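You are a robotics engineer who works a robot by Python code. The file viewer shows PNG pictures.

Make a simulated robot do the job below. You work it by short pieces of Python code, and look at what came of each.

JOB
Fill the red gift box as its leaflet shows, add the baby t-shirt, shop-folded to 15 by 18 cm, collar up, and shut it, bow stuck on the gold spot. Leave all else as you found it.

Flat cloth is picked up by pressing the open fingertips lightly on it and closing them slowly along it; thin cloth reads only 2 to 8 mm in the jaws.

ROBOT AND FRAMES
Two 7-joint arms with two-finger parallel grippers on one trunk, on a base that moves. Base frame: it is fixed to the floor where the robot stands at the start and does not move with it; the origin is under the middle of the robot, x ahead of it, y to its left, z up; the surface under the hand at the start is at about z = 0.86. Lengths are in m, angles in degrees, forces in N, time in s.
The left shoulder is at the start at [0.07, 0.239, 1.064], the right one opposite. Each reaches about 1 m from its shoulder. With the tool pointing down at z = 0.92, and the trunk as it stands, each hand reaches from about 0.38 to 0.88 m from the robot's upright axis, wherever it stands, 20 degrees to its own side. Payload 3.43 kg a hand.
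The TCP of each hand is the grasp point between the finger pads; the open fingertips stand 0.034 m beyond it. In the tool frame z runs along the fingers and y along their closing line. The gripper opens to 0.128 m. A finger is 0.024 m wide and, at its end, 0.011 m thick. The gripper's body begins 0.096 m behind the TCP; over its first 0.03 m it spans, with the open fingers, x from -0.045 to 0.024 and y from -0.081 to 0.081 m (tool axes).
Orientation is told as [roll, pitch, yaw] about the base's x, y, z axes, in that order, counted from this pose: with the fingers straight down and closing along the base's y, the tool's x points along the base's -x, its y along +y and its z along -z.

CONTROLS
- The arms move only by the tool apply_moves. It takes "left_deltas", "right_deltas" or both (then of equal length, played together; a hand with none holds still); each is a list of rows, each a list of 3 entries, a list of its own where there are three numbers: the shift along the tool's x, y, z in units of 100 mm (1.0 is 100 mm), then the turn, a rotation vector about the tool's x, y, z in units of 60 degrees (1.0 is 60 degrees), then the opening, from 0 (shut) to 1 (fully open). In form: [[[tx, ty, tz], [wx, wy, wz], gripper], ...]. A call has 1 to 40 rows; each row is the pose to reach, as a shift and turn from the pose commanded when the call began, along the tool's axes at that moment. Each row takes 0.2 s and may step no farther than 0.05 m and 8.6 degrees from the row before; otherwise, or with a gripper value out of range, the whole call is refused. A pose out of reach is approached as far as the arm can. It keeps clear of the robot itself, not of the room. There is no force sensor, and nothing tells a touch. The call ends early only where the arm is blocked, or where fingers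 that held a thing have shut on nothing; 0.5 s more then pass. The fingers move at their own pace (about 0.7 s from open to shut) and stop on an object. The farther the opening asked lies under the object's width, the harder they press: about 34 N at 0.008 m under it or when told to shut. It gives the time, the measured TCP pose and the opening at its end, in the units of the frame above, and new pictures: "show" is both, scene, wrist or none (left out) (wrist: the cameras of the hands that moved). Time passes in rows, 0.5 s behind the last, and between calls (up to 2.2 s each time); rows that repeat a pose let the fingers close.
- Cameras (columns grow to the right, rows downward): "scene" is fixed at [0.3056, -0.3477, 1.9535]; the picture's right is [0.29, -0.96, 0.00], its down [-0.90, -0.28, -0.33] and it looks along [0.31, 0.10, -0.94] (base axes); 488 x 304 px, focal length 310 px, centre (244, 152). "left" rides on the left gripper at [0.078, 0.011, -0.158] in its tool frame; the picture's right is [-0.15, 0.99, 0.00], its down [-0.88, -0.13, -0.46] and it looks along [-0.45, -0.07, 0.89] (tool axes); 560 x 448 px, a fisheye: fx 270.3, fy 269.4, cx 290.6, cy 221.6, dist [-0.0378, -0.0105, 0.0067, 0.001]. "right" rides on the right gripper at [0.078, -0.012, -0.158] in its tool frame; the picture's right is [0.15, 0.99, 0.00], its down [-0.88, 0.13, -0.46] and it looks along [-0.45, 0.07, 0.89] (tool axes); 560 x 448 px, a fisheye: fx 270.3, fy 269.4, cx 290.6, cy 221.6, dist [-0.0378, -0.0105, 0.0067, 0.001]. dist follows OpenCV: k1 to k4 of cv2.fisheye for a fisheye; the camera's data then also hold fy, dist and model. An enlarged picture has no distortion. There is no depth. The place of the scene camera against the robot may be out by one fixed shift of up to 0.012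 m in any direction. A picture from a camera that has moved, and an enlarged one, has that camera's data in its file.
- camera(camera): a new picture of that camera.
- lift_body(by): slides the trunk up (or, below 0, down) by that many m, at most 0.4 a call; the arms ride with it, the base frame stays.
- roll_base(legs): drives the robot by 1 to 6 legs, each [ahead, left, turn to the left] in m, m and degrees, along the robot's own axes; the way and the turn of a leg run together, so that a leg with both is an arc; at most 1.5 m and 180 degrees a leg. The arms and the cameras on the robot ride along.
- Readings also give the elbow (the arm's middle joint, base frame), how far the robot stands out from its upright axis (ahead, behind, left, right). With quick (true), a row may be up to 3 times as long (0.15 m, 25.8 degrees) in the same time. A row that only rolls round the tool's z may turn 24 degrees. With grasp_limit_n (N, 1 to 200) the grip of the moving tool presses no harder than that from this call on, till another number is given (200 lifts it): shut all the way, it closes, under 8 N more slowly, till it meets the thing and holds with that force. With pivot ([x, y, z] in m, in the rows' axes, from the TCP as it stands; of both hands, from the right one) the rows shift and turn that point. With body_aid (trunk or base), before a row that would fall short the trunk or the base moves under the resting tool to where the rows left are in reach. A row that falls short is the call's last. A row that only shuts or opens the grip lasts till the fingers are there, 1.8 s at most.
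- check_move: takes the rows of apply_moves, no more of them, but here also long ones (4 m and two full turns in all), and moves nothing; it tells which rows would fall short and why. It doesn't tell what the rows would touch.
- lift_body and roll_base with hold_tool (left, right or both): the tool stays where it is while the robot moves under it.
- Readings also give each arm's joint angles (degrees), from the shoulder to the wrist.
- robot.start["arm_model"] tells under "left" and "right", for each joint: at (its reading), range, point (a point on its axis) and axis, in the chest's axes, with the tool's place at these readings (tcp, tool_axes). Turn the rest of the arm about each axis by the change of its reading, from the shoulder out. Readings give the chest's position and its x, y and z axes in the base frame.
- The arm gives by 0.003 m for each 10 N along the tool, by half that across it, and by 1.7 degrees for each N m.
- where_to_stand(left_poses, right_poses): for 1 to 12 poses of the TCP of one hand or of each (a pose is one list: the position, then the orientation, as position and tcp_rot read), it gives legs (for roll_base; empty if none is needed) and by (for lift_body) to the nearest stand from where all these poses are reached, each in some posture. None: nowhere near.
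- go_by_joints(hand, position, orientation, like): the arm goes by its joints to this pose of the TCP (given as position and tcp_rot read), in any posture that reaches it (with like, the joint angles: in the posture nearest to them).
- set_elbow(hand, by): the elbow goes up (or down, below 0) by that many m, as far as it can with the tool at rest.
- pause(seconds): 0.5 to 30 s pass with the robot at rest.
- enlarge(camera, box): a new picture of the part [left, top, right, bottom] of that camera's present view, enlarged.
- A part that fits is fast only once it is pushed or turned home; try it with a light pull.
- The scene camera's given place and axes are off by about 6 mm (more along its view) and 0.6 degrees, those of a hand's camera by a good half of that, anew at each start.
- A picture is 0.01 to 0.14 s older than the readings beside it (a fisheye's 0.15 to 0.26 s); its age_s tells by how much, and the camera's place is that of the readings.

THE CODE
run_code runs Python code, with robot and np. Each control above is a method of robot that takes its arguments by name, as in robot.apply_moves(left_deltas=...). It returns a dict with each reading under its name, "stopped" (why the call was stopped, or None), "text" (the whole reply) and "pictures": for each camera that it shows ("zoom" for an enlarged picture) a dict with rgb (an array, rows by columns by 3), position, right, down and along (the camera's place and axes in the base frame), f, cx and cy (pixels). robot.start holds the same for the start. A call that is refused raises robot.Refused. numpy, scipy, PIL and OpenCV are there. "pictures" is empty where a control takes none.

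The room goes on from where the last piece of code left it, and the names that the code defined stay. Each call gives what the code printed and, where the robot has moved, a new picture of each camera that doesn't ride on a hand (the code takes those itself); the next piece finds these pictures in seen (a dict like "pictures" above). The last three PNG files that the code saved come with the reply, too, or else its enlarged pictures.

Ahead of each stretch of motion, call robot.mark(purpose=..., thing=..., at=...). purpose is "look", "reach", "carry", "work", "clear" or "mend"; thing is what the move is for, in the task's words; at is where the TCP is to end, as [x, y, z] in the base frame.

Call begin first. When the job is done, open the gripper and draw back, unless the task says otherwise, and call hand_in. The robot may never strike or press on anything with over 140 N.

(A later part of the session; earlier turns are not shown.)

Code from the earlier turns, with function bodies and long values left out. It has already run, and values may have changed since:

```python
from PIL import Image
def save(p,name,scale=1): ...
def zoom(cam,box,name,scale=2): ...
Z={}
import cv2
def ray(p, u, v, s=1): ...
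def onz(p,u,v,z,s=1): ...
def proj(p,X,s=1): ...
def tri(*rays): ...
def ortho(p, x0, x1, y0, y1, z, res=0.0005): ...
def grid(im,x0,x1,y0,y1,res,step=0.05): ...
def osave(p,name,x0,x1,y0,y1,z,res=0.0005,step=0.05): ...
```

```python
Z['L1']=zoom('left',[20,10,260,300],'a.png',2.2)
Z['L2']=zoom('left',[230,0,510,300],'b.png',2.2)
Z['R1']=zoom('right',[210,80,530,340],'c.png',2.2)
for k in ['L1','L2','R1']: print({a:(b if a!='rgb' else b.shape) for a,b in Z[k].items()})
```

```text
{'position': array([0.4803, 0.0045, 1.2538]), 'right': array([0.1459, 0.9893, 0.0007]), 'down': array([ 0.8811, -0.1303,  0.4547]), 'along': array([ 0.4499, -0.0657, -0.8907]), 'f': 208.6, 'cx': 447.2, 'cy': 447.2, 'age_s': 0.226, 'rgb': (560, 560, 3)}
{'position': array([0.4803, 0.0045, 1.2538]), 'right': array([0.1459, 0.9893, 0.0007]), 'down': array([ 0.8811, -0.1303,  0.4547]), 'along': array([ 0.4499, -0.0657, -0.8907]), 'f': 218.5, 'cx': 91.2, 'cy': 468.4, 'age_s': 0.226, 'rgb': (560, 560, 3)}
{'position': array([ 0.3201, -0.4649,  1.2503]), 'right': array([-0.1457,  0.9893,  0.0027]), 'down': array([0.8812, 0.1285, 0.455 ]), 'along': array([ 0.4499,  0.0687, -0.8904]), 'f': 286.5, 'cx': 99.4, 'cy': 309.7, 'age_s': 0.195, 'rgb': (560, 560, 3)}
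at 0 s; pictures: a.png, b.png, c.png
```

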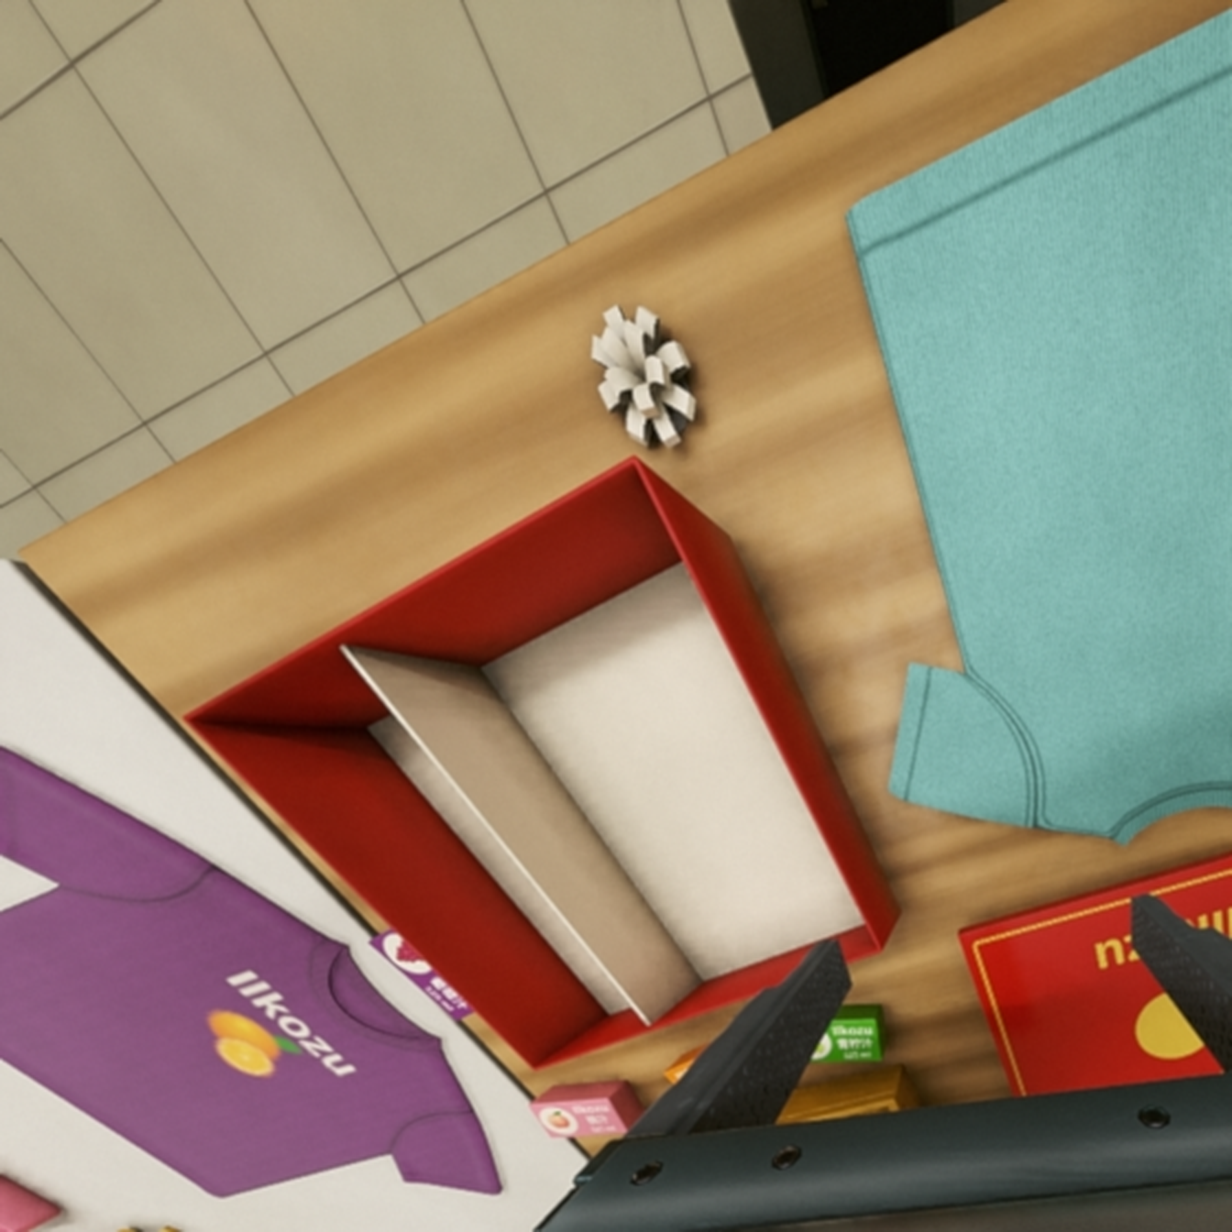

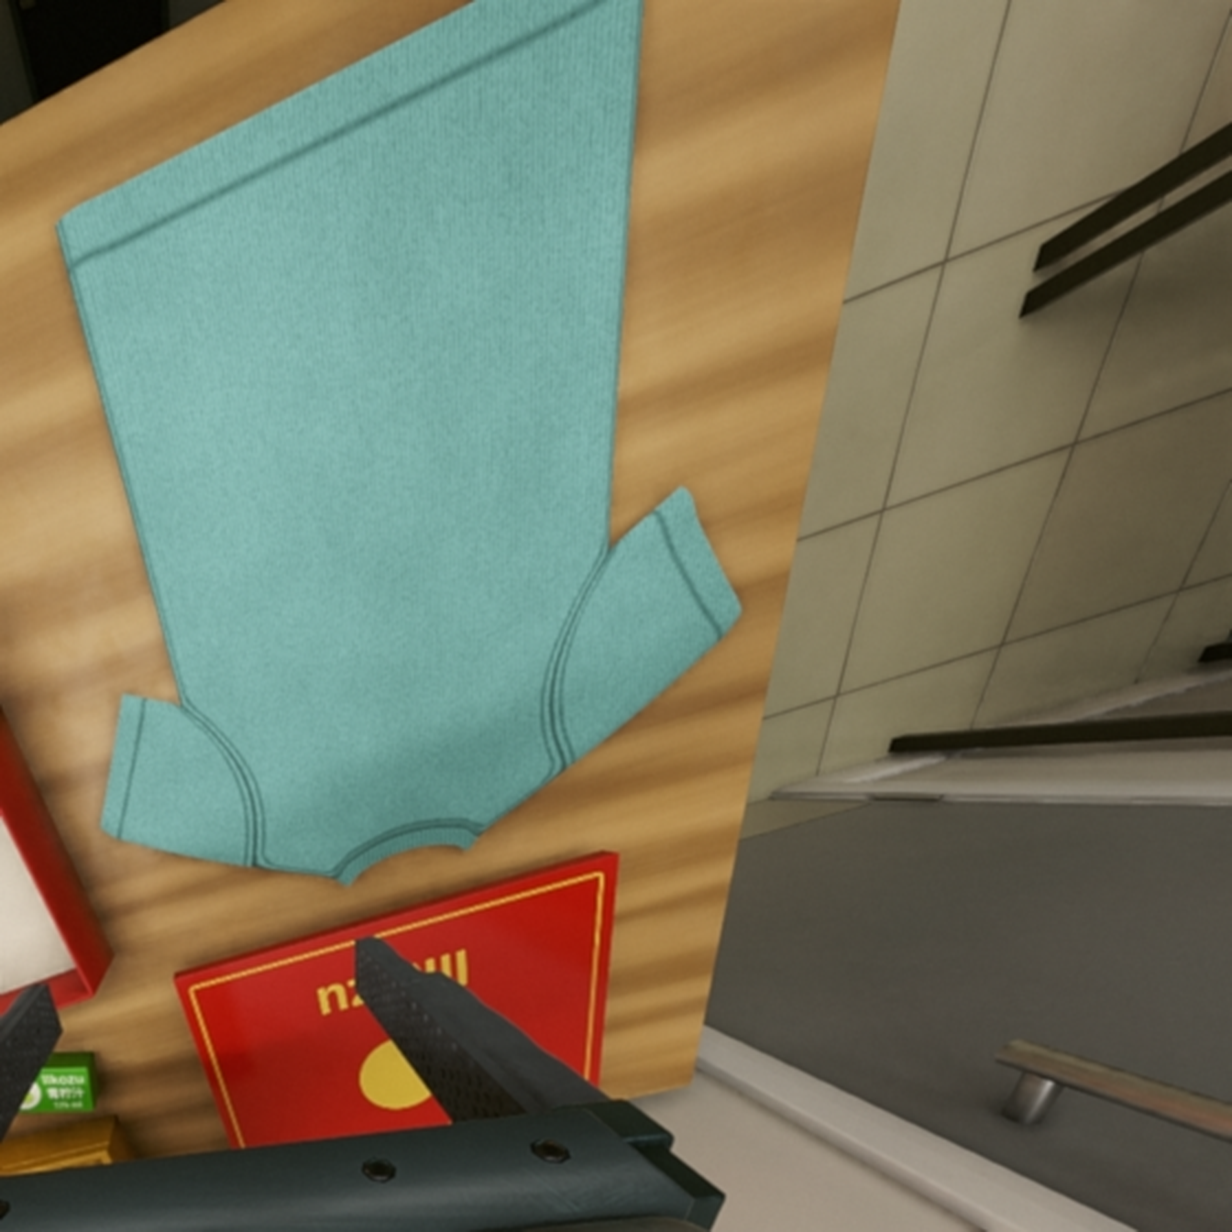

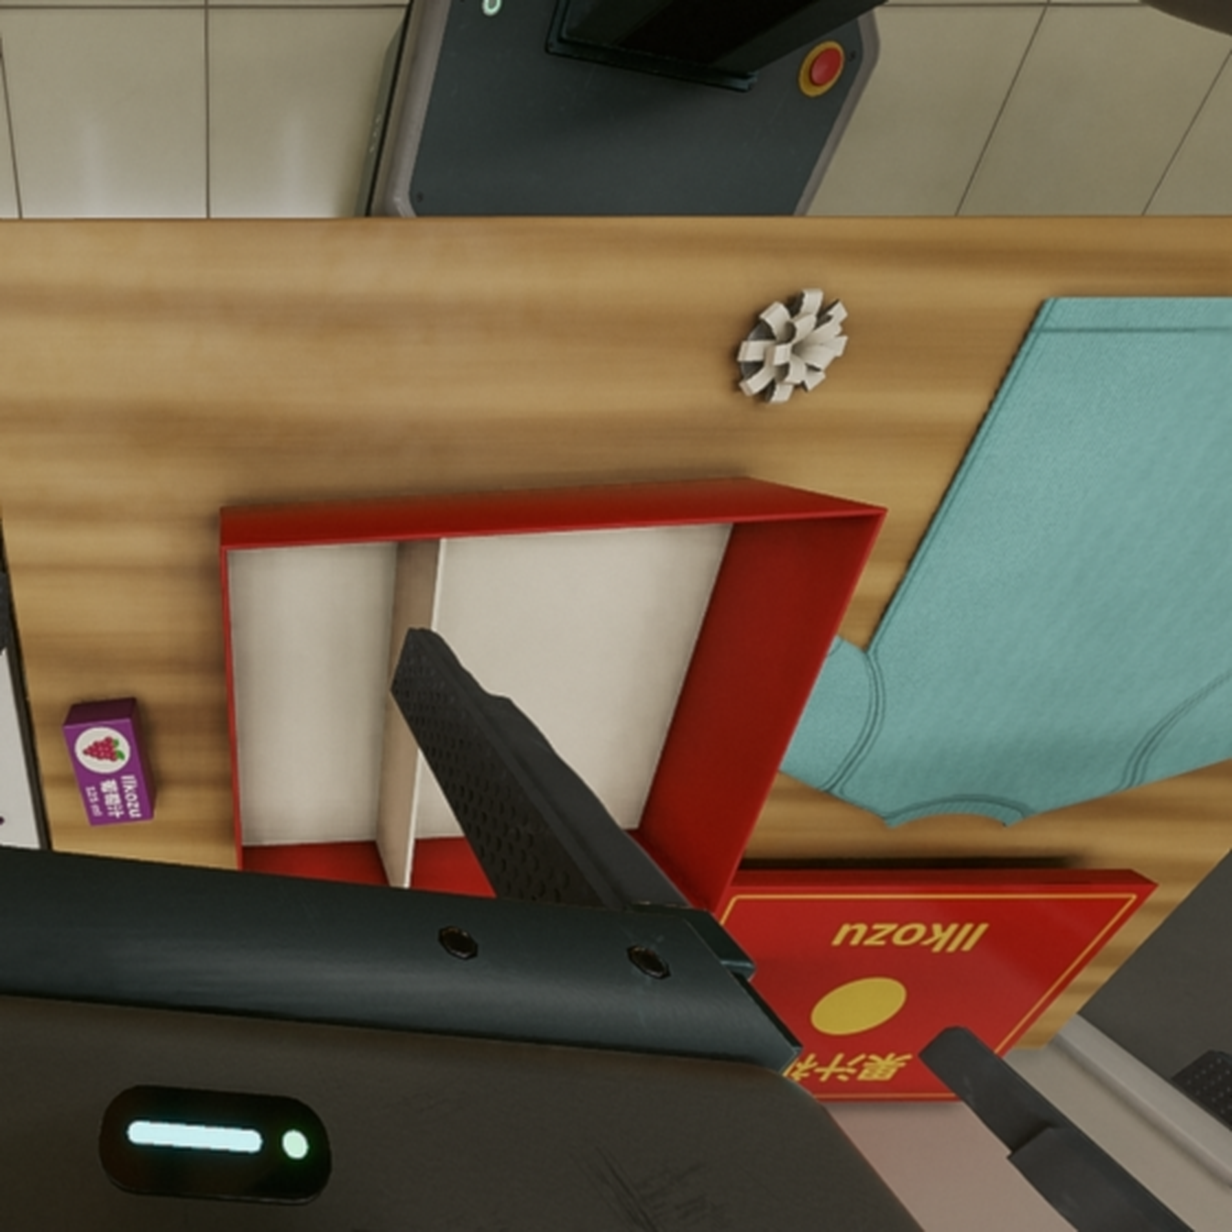

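```python
def R_(k,u,v,s): return ray(Z[k],u,v,s)
pts={
'box near-left top':[R_('box',272,685,2.8),R_('L1',636,457,2.2),R_('R1',887,509,2.2)],
'box near-right top':[R_('L1',184,718,2.2),R_('R1',221,547,2.2)],
'box far-left top':[R_('box',368,68,2.8),R_('L1',881,950,2.2)],
'box far-right top':[R_('box',1083,134,2.8),R_('L1',535,1068,2.2)],
'div near top':[R_('box',776,731,2.8),R_('L1',343,647,2.2),R_('R1',443,538,2.2)],
'div far top':[R_('box',830,122,2.8),R_('L1',649,1024,2.2),R_('R1',407,887,2.2)],
'floor far-left':[R_('box',398,133,2.8),R_('R1',640,829,2.2)],
'floor far-right':[R_('box',1049,194,2.8),R_('R1',242,845,2.2)],
'hem right':[R_('shirt',750,744,2.8),R_('L1',846,213,2.2),R_('R1',1045,298,2.2)],
'armpit right':[R_('shirt',841,361,2.8),R_('L1',966,672,2.2),R_('R1',868,650,2.2)],
'collar right':[R_('shirt',754,90,2.8),R_('L1',1124,844,2.2),R_('R1',890,828,2.2)],
'sleeve R top':[R_('shirt',1004,289,2.8),R_('L1',889,792,2.2)],
'sleeve R low':[R_('shirt',899,401,2.8),R_('L1',910,662,2.2)],
'sleeve L top':[R_('shirt',267,178,2.8),R_('L2',742,609,2.2)],
'sleeve L low':[R_('shirt',303,311,2.8),R_('L2',684,486,2.2)],
'armpit L':[R_('shirt',373,296,2.8),R_('L2',609,545,2.2)],
'lid near-left top':[R_('lid',218,655,2.8),R_('L2',618,854,2.2),R_('R1',1159,884,2.2)],
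'lid near-right top':[R_('lid',1003,767,2.8),R_('L2',176,976,2.2)],
'bow':[R_('shirt',1000,738,2.8),R_('L1',640,368,2.2),R_('R1',797,342,2.2)],
'purple near-right':[R_('box',1301,490,2.8),R_('R1',63,727,2.2)],
'purple far-left':[R_('box',1191,301,2.8),R_('R1',153,820,2.2)],
'green far-left':[R_('tray',212,417,2.4),R_('L1',882,1060,2.2)],
'tray near-left top':[R_('tray',203,315,2.4),R_('L1',899,1101,2.2)],
}
for k,v in pts.items():
    X,e=tri(*v); print(k,X,np.round(e,4))
Z['R2']=zoom('right',[440,250,560,370],'a.png',2.2)
Z['L3']=zoom('left',[250,120,370,240],'b.png',2.2)
Z['L4']=zoom('left',[160,220,280,320],'c.png',2.2)
```

```text
box near-left top [ 0.3365 -0.1382  0.9479] [0.0033 0.0021 0.0025]
box near-right top [ 0.3982 -0.4509  0.9478] [0.0018 0.0018]
box far-left top [ 0.5958 -0.0847  0.9576] [0.003 0.003]
box far-right top [ 0.6601 -0.3942  0.9499] [0.0036 0.0036]
div near top [ 0.3802 -0.3402  0.9407] [0.0028 0.0024 0.0032]
div far top [ 0.6342 -0.288   0.9321] [0.0086 0.0073 0.0123]
floor far-left [ 0.6017 -0.0822  0.8557] [0.0001 0.0001]
floor far-right [ 0.6656 -0.3921  0.8522] [0.0022 0.0022]
hem right [ 0.2269 -0.0287  0.8596] [0.0042 0.0026 0.003 ]
armpit right [0.4315 0.0016 0.8603] [0.0058 0.0035 0.0029]
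collar right [0.5698 0.1132 0.8587] [0.0047 0.0043 0.0012]
sleeve R top [ 0.4984 -0.0714  0.876 ] [0.0006 0.0006]
sleeve R low [ 0.4212 -0.0379  0.8772] [0.001 0.001]
sleeve L top [0.4348 0.3612 0.8638] [0.005 0.005]
sleeve L low [0.371  0.302  0.8699] [0.0031 0.0031]
armpit L [0.3905 0.2671 0.8693] [0.0041 0.0041]
lid near-left top [0.5678 0.2938 0.895 ] [0.0035 0.0037 0.0012]
lid near-right top [ 0.612  -0.0333  0.9024] [0.0043 0.0043]
bow [ 0.2677 -0.1563  0.8696] [0.0048 0.0027 0.0035]
purple near-right [ 0.5531 -0.5334  0.8858] [0.0025 0.0025]
purple far-left [ 0.6242 -0.4661  0.884 ] [0.0022 0.0022]
green far-left [ 0.7321 -0.1308  0.8933] [0.0031 0.0031]
tray near-left top [ 0.7623 -0.1187  0.916 ] [0.0003 0.0003]
at 0 s; pictures: a.png, b.png, c.png
```

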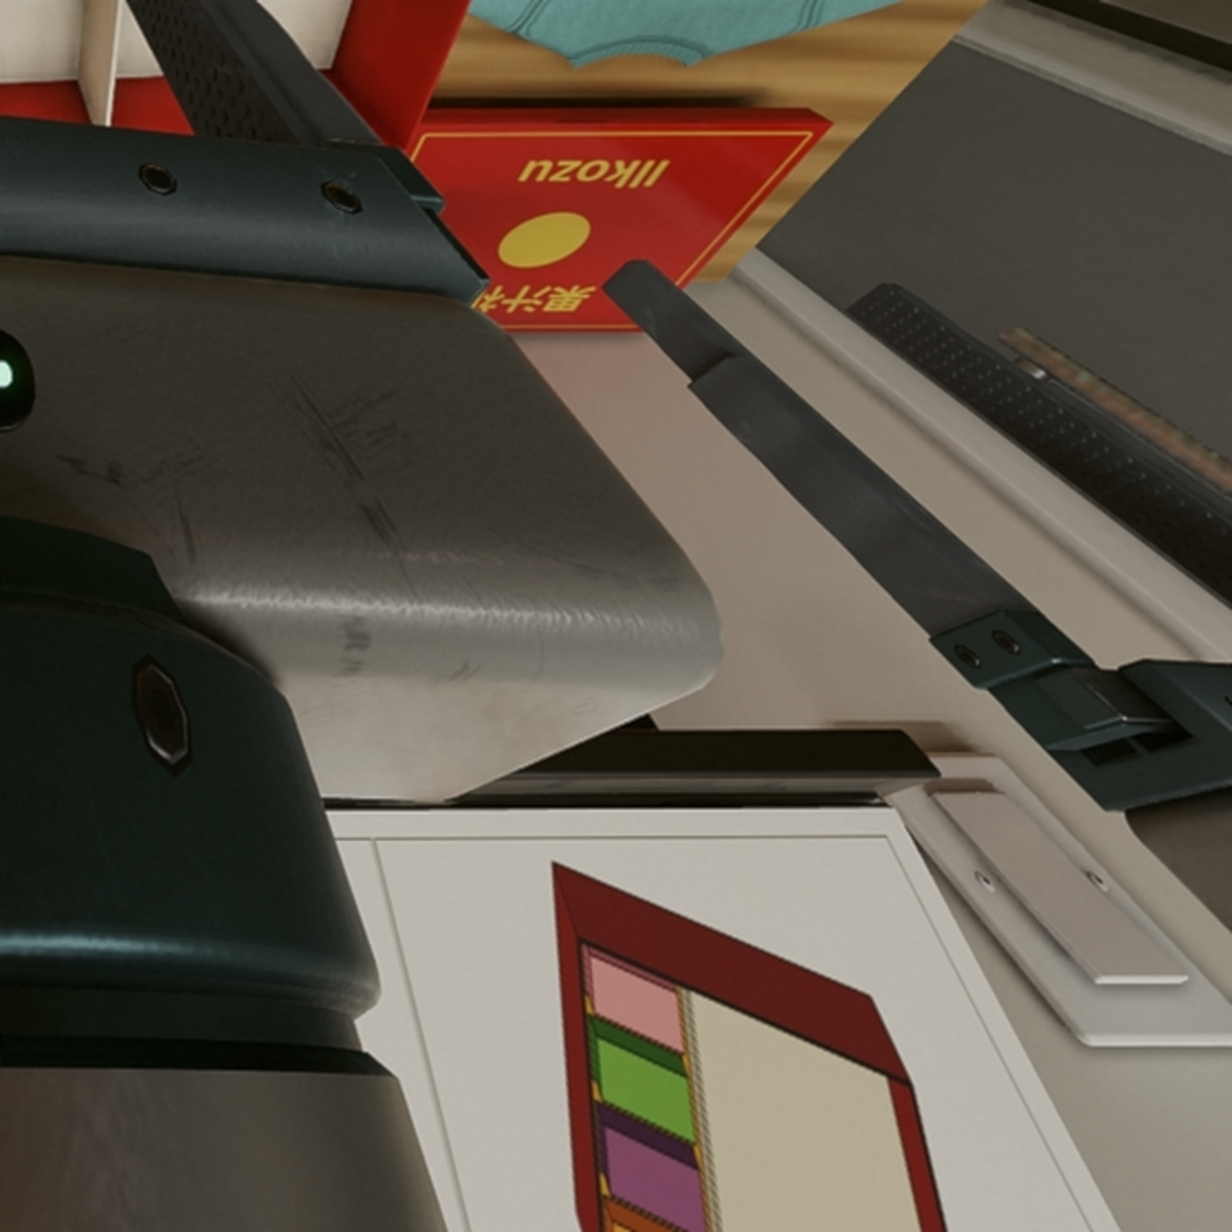

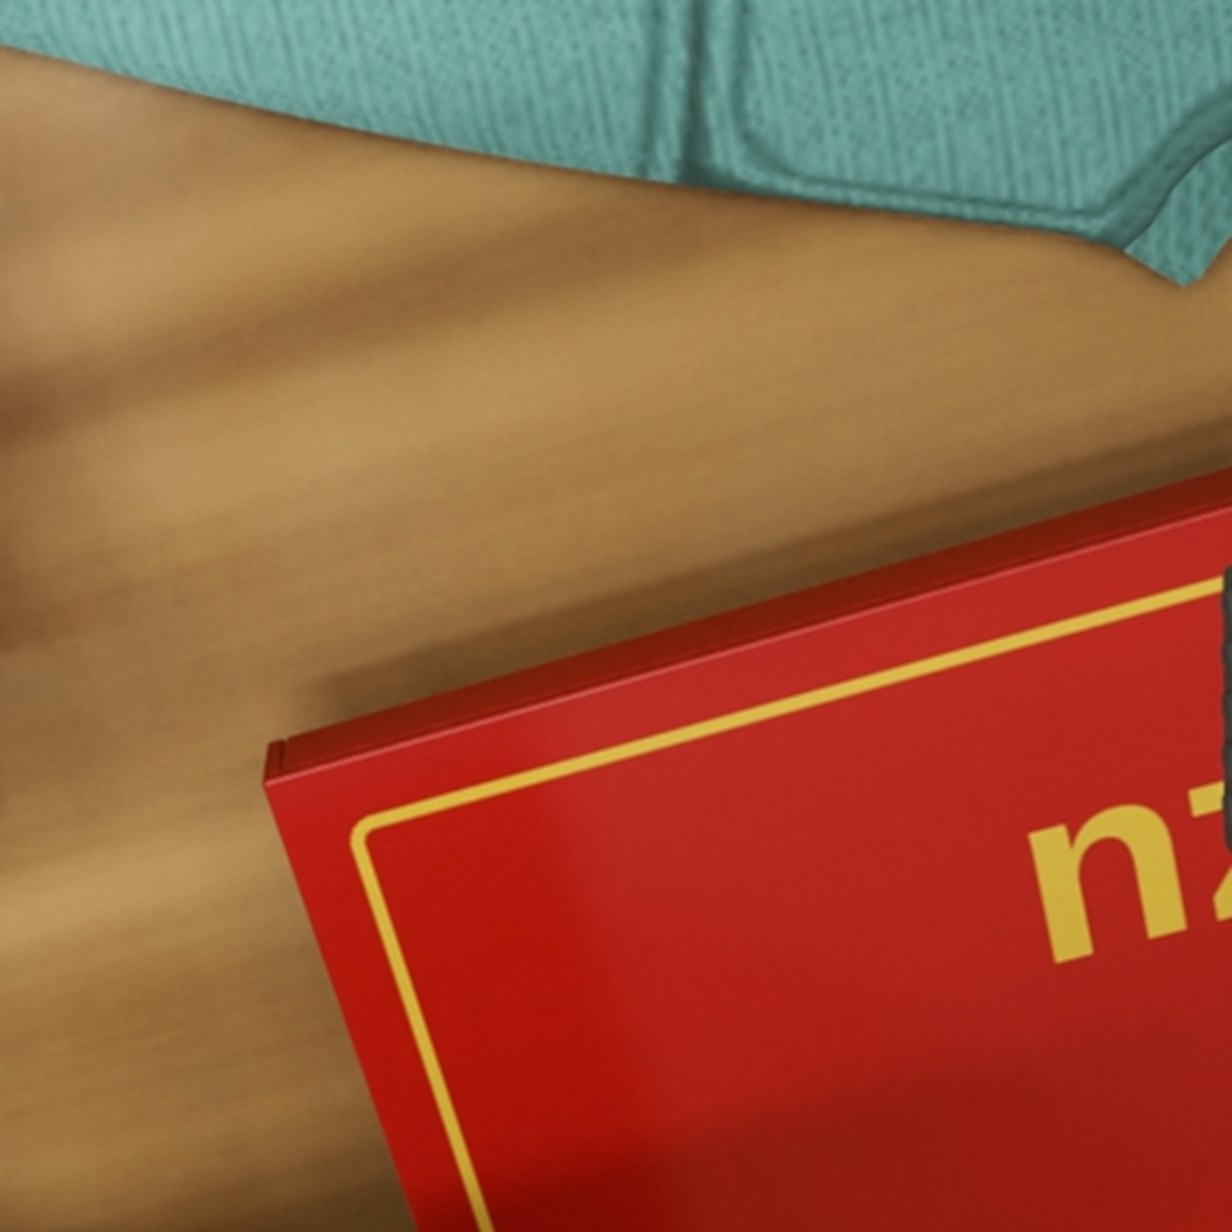

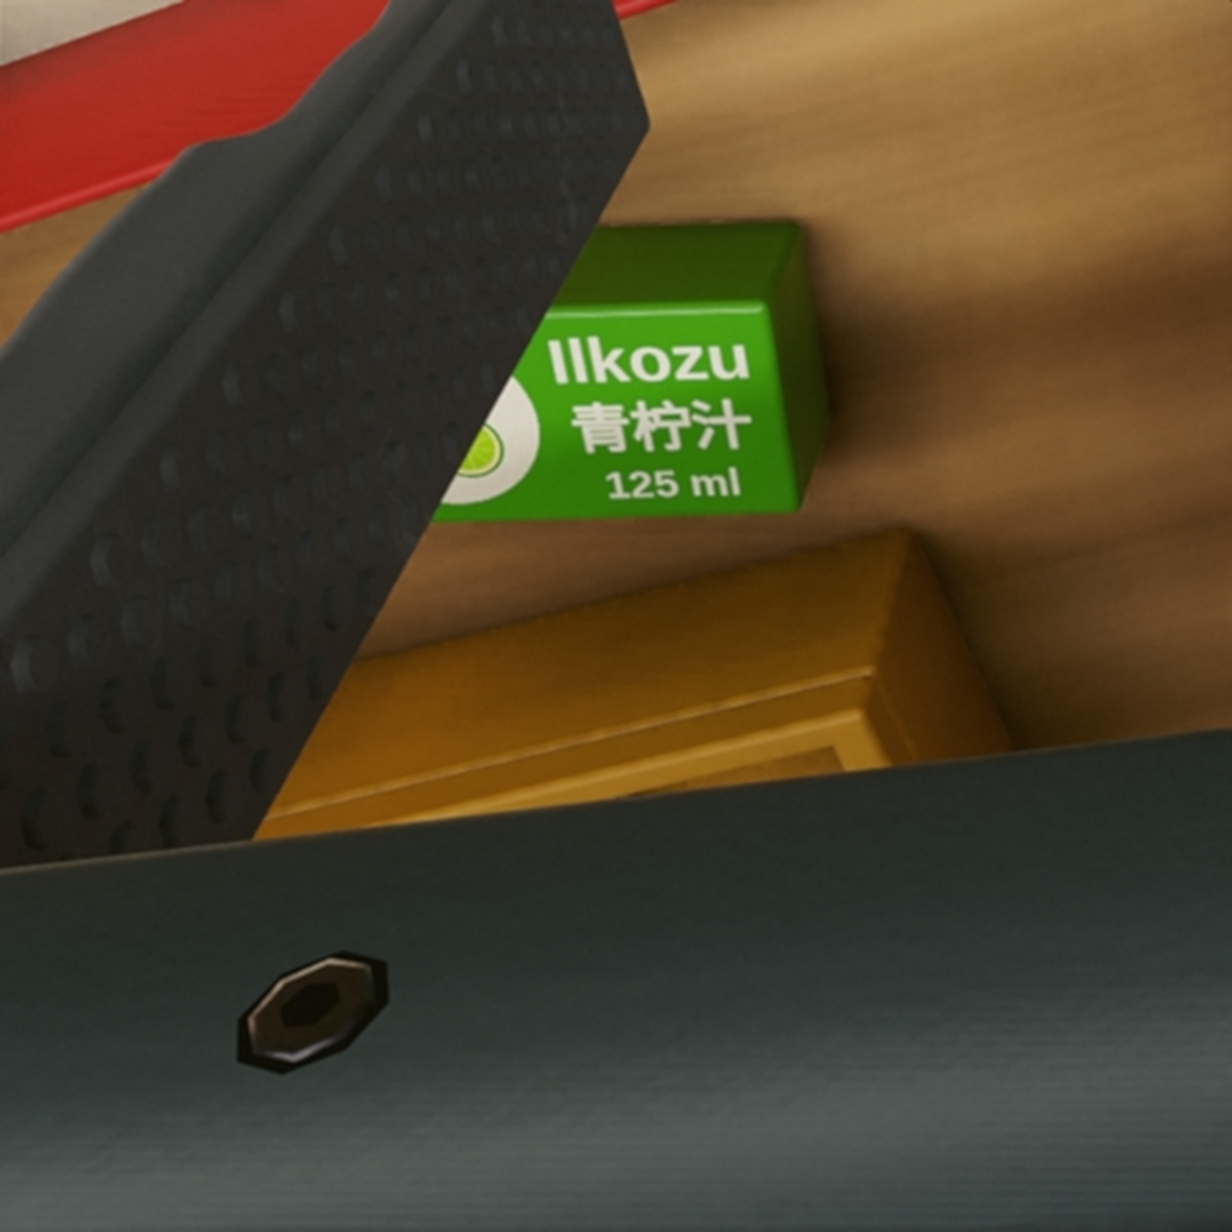

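```python
Z['R3']=zoom('right',[400,330,560,448],'a.png',2.2)
Z['R4']=zoom('right',[0,260,160,448],'b.png',2.2)
Z['L5']=zoom('left',[0,270,160,448],'c.png',2.2)
for k in ['R3','R4','L5']: print({a:(b if a!='rgb' else b.shape) for a,b in Z[k].items()})
```

```text
{'position': array([ 0.3201, -0.4649,  1.2503]), 'right': array([-0.1457,  0.9893,  0.0027]), 'down': array([0.8812, 0.1285, 0.455 ]), 'along': array([ 0.4499,  0.0687, -0.8904]), 'f': 332.5, 'cx': -153.2, 'cy': -153.2, 'age_s': 0.195, 'rgb': (560, 560, 3)}
{'position': array([ 0.3201, -0.4649,  1.2503]), 'right': array([-0.1457,  0.9893,  0.0027]), 'down': array([0.8812, 0.1285, 0.455 ]), 'along': array([ 0.4499,  0.0687, -0.8904]), 'f': 281.8, 'cx': 604.3, 'cy': -44.7, 'age_s': 0.195, 'rgb': (560, 560, 3)}
{'position': array([0.4803, 0.0045, 1.2538]), 'right': array([0.1459, 0.9893, 0.0007]), 'down': array([ 0.8811, -0.1303,  0.4547]), 'along': array([ 0.4499, -0.0657, -0.8907]), 'f': 288.1, 'cx': 617.5, 'cy': -57.9, 'age_s': 0.226, 'rgb': (560, 560, 3)}
at 0 s; pictures: a.png, b.png, c.png
```

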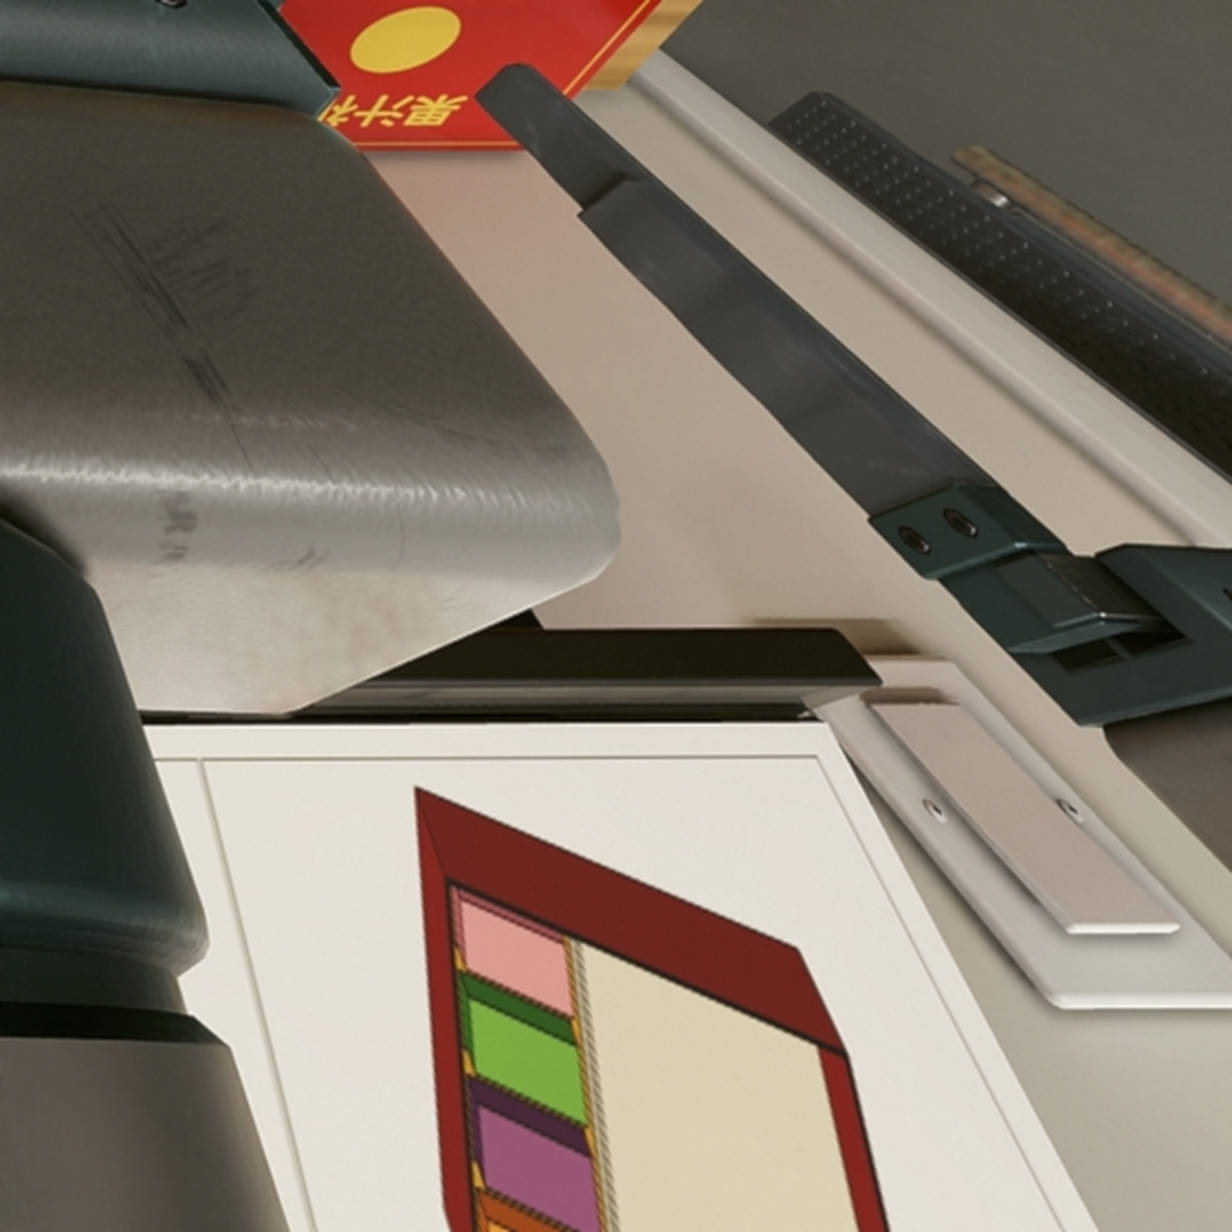

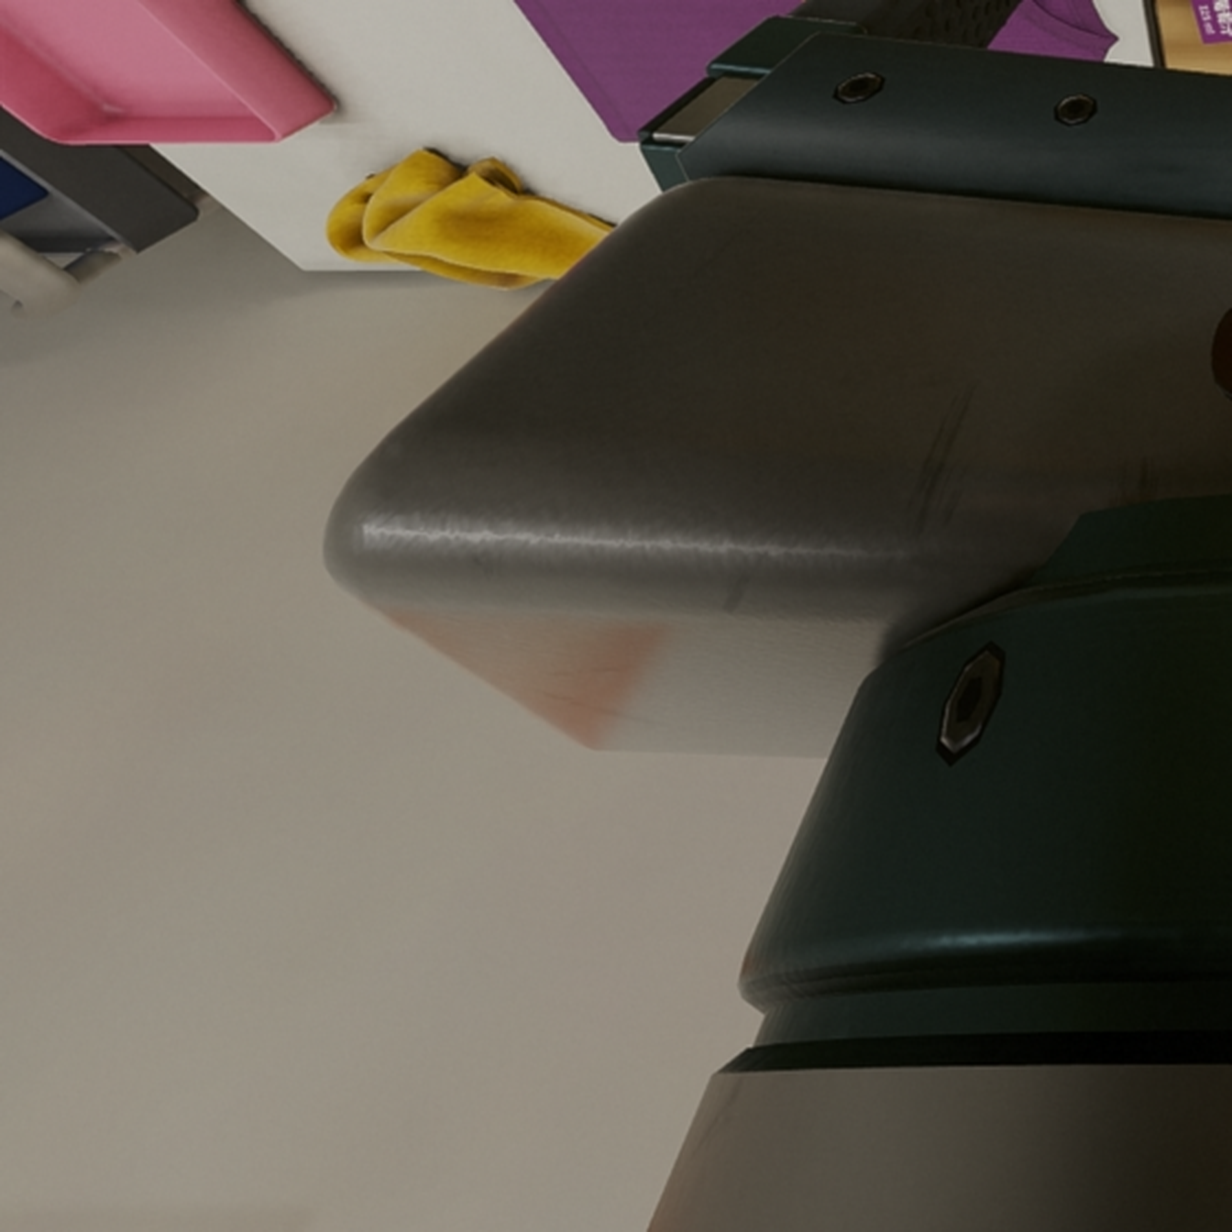

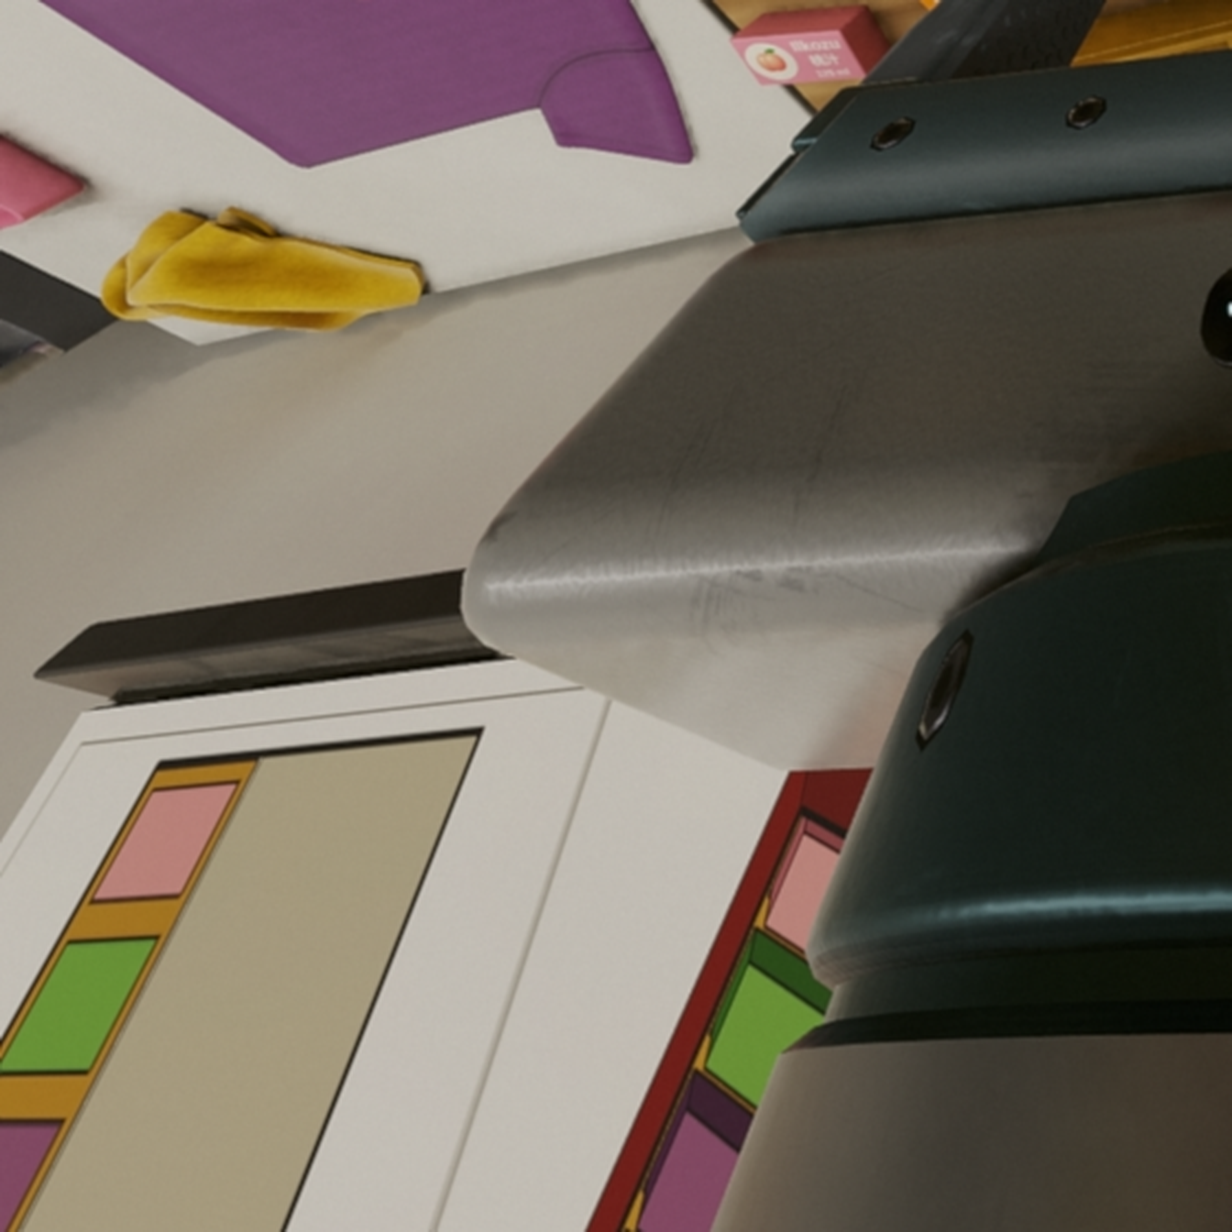

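```python
p2={'shelf FL top':[R_('lid',801,262,2.8),R_('R3',882,682,2.2)],
'shelf FL bot':[R_('lid',806,277,2.8),R_('R3',838,630,2.2)],
'shelf FR top':[R_('right',813,117,2.8),R_('L5',34,676,2.2)],
'leaflet BL':[R_('lid',862,227,2.8),R_('R3',825,724,2.2)],
'leaflet BR':[R_('right',770,78,2.8),R_('L5',79,714,2.2)],
'table far-left':[R_('lid',180,119,2.8),R_('R3',621,89,2.2),R_('L2',692,1087,2.2)],
'gold spot':[R_('R1',858,1005,2.2),R_('L2',396,1075,2.2)],
}
for k,v in p2.items():
    X,e=tri(*v); print(k,X,np.round(e,4))
Z['s_lid2']=zoom('scene',[92,105,200,152],'a.png',2.8)
Z['R5']=zoom('right',[455,255,555,355],'b.png',2.2)
Z['L6']=zoom('left',[350,120,490,260],'c.png',2.2)
```

```text
shelf FL top [0.6725 0.0016 1.1882] [0.0005 0.0005]
shelf FL bot [0.6731 0.003  1.1773] [0.0005 0.0005]
shelf FR top [ 0.7354 -0.4567  1.1911] [0.0021 0.0021]
leaflet BL [ 0.6871 -0.0152  1.1945] [0.0011 0.0011]
leaflet BR [ 0.7435 -0.4366  1.1975] [0.0019 0.0019]
table far-left [0.8179 0.456  0.8509] [0.0021 0.0033 0.0032]
gold spot [0.7214 0.1379 0.9039] [0.0016 0.0016]
at 0 s; pictures: a.png, b.png, c.png
```

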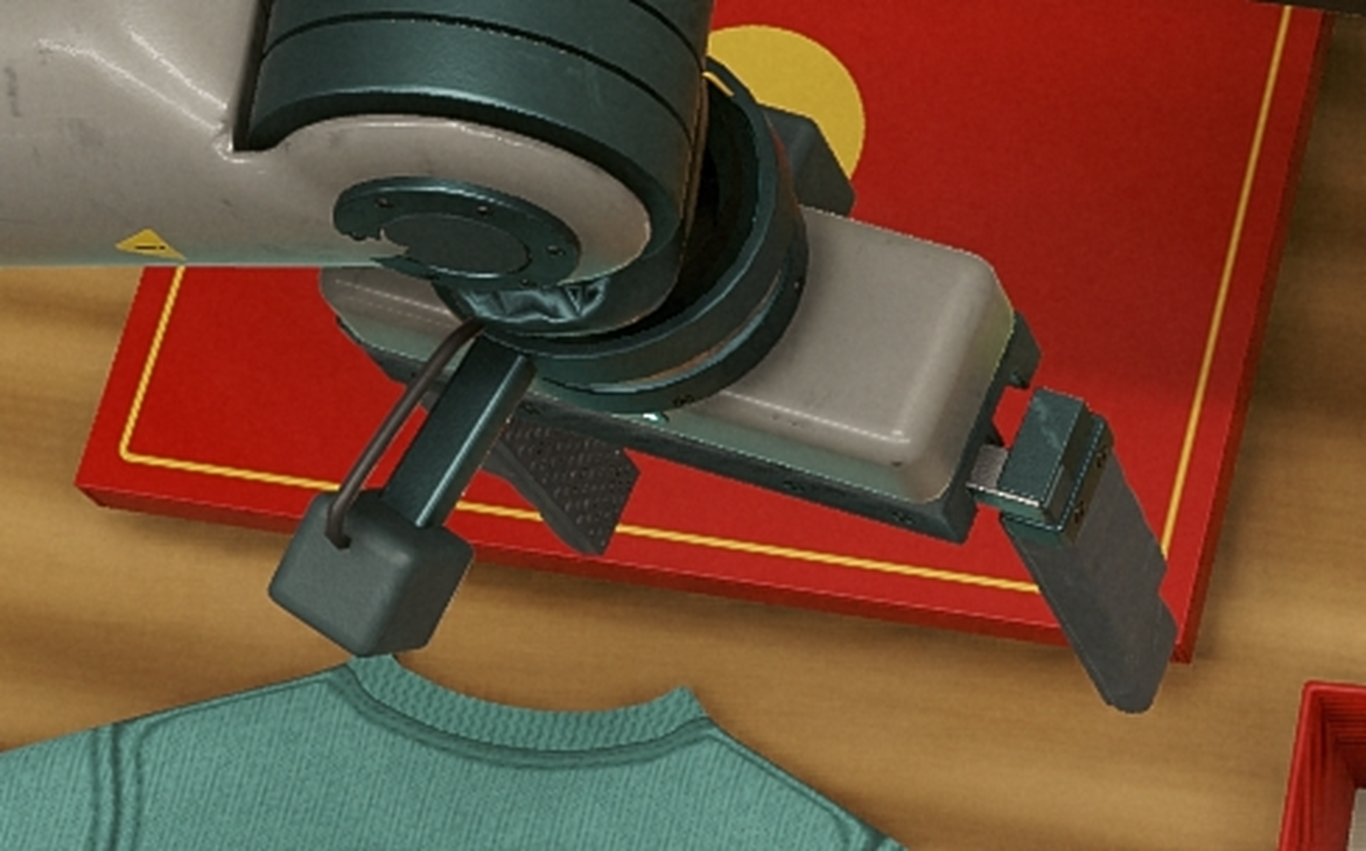

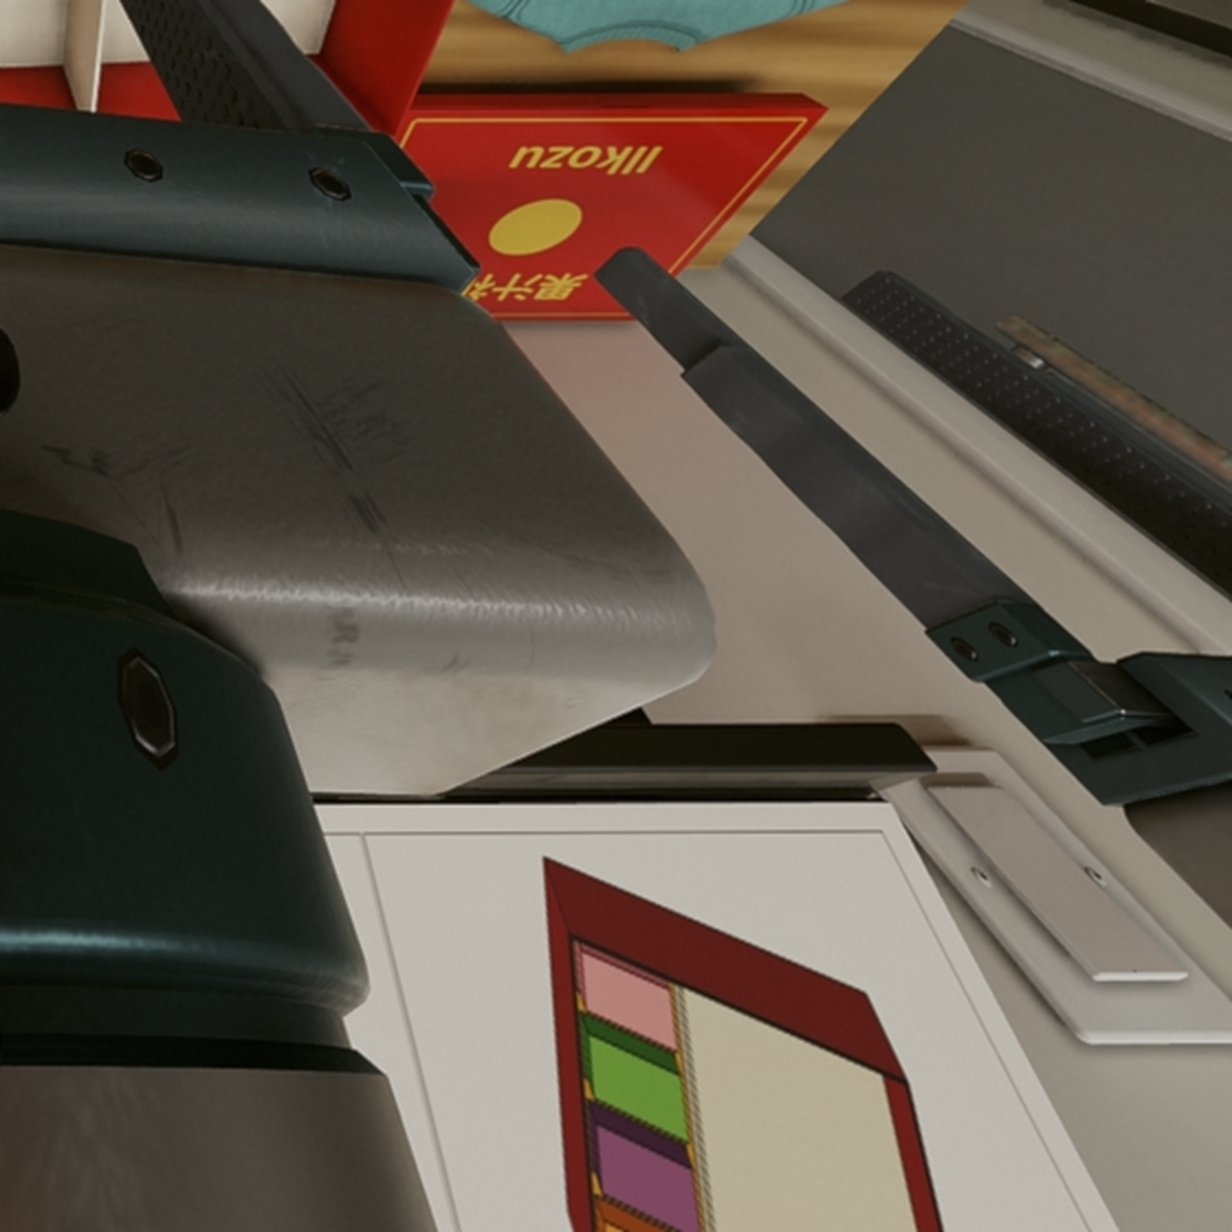

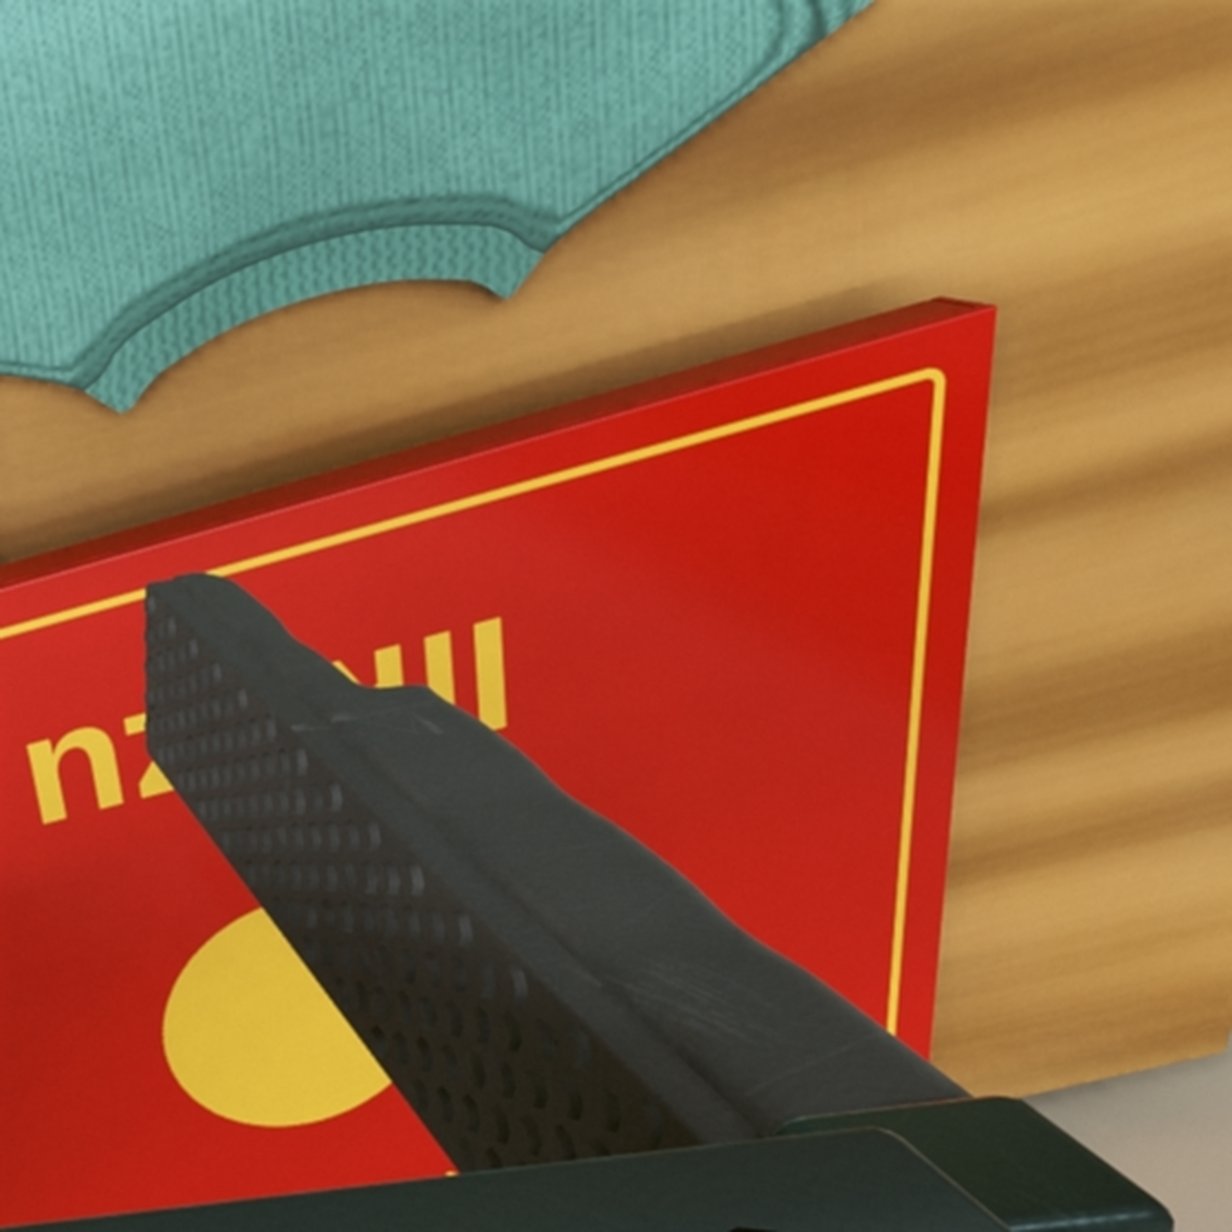

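```python
Z['R6']=zoom('right',[495,265,545,295],'a.png',2.2)
Z['R7']=zoom('right',[455,90,495,135],'b.png',2.2)
Z['L7']=zoom('left',[140,0,190,25],'c.png',2.2)
for k in ['R6','R7','L7']: print({a:(b if a!='rgb' else b.shape) for a,b in Z[k].items() if a in('f','cx','cy')})
```

```text
{'f': 966.1, 'cx': -961.3, 'cy': -42.7}
{'f': 1447.3, 'cx': -1082.9, 'cy': 1096.8}
{'f': 1271.2, 'cx': 1209.8, 'cy': 1809.7}
at 0 s; pictures: a.png, b.png, c.png
```

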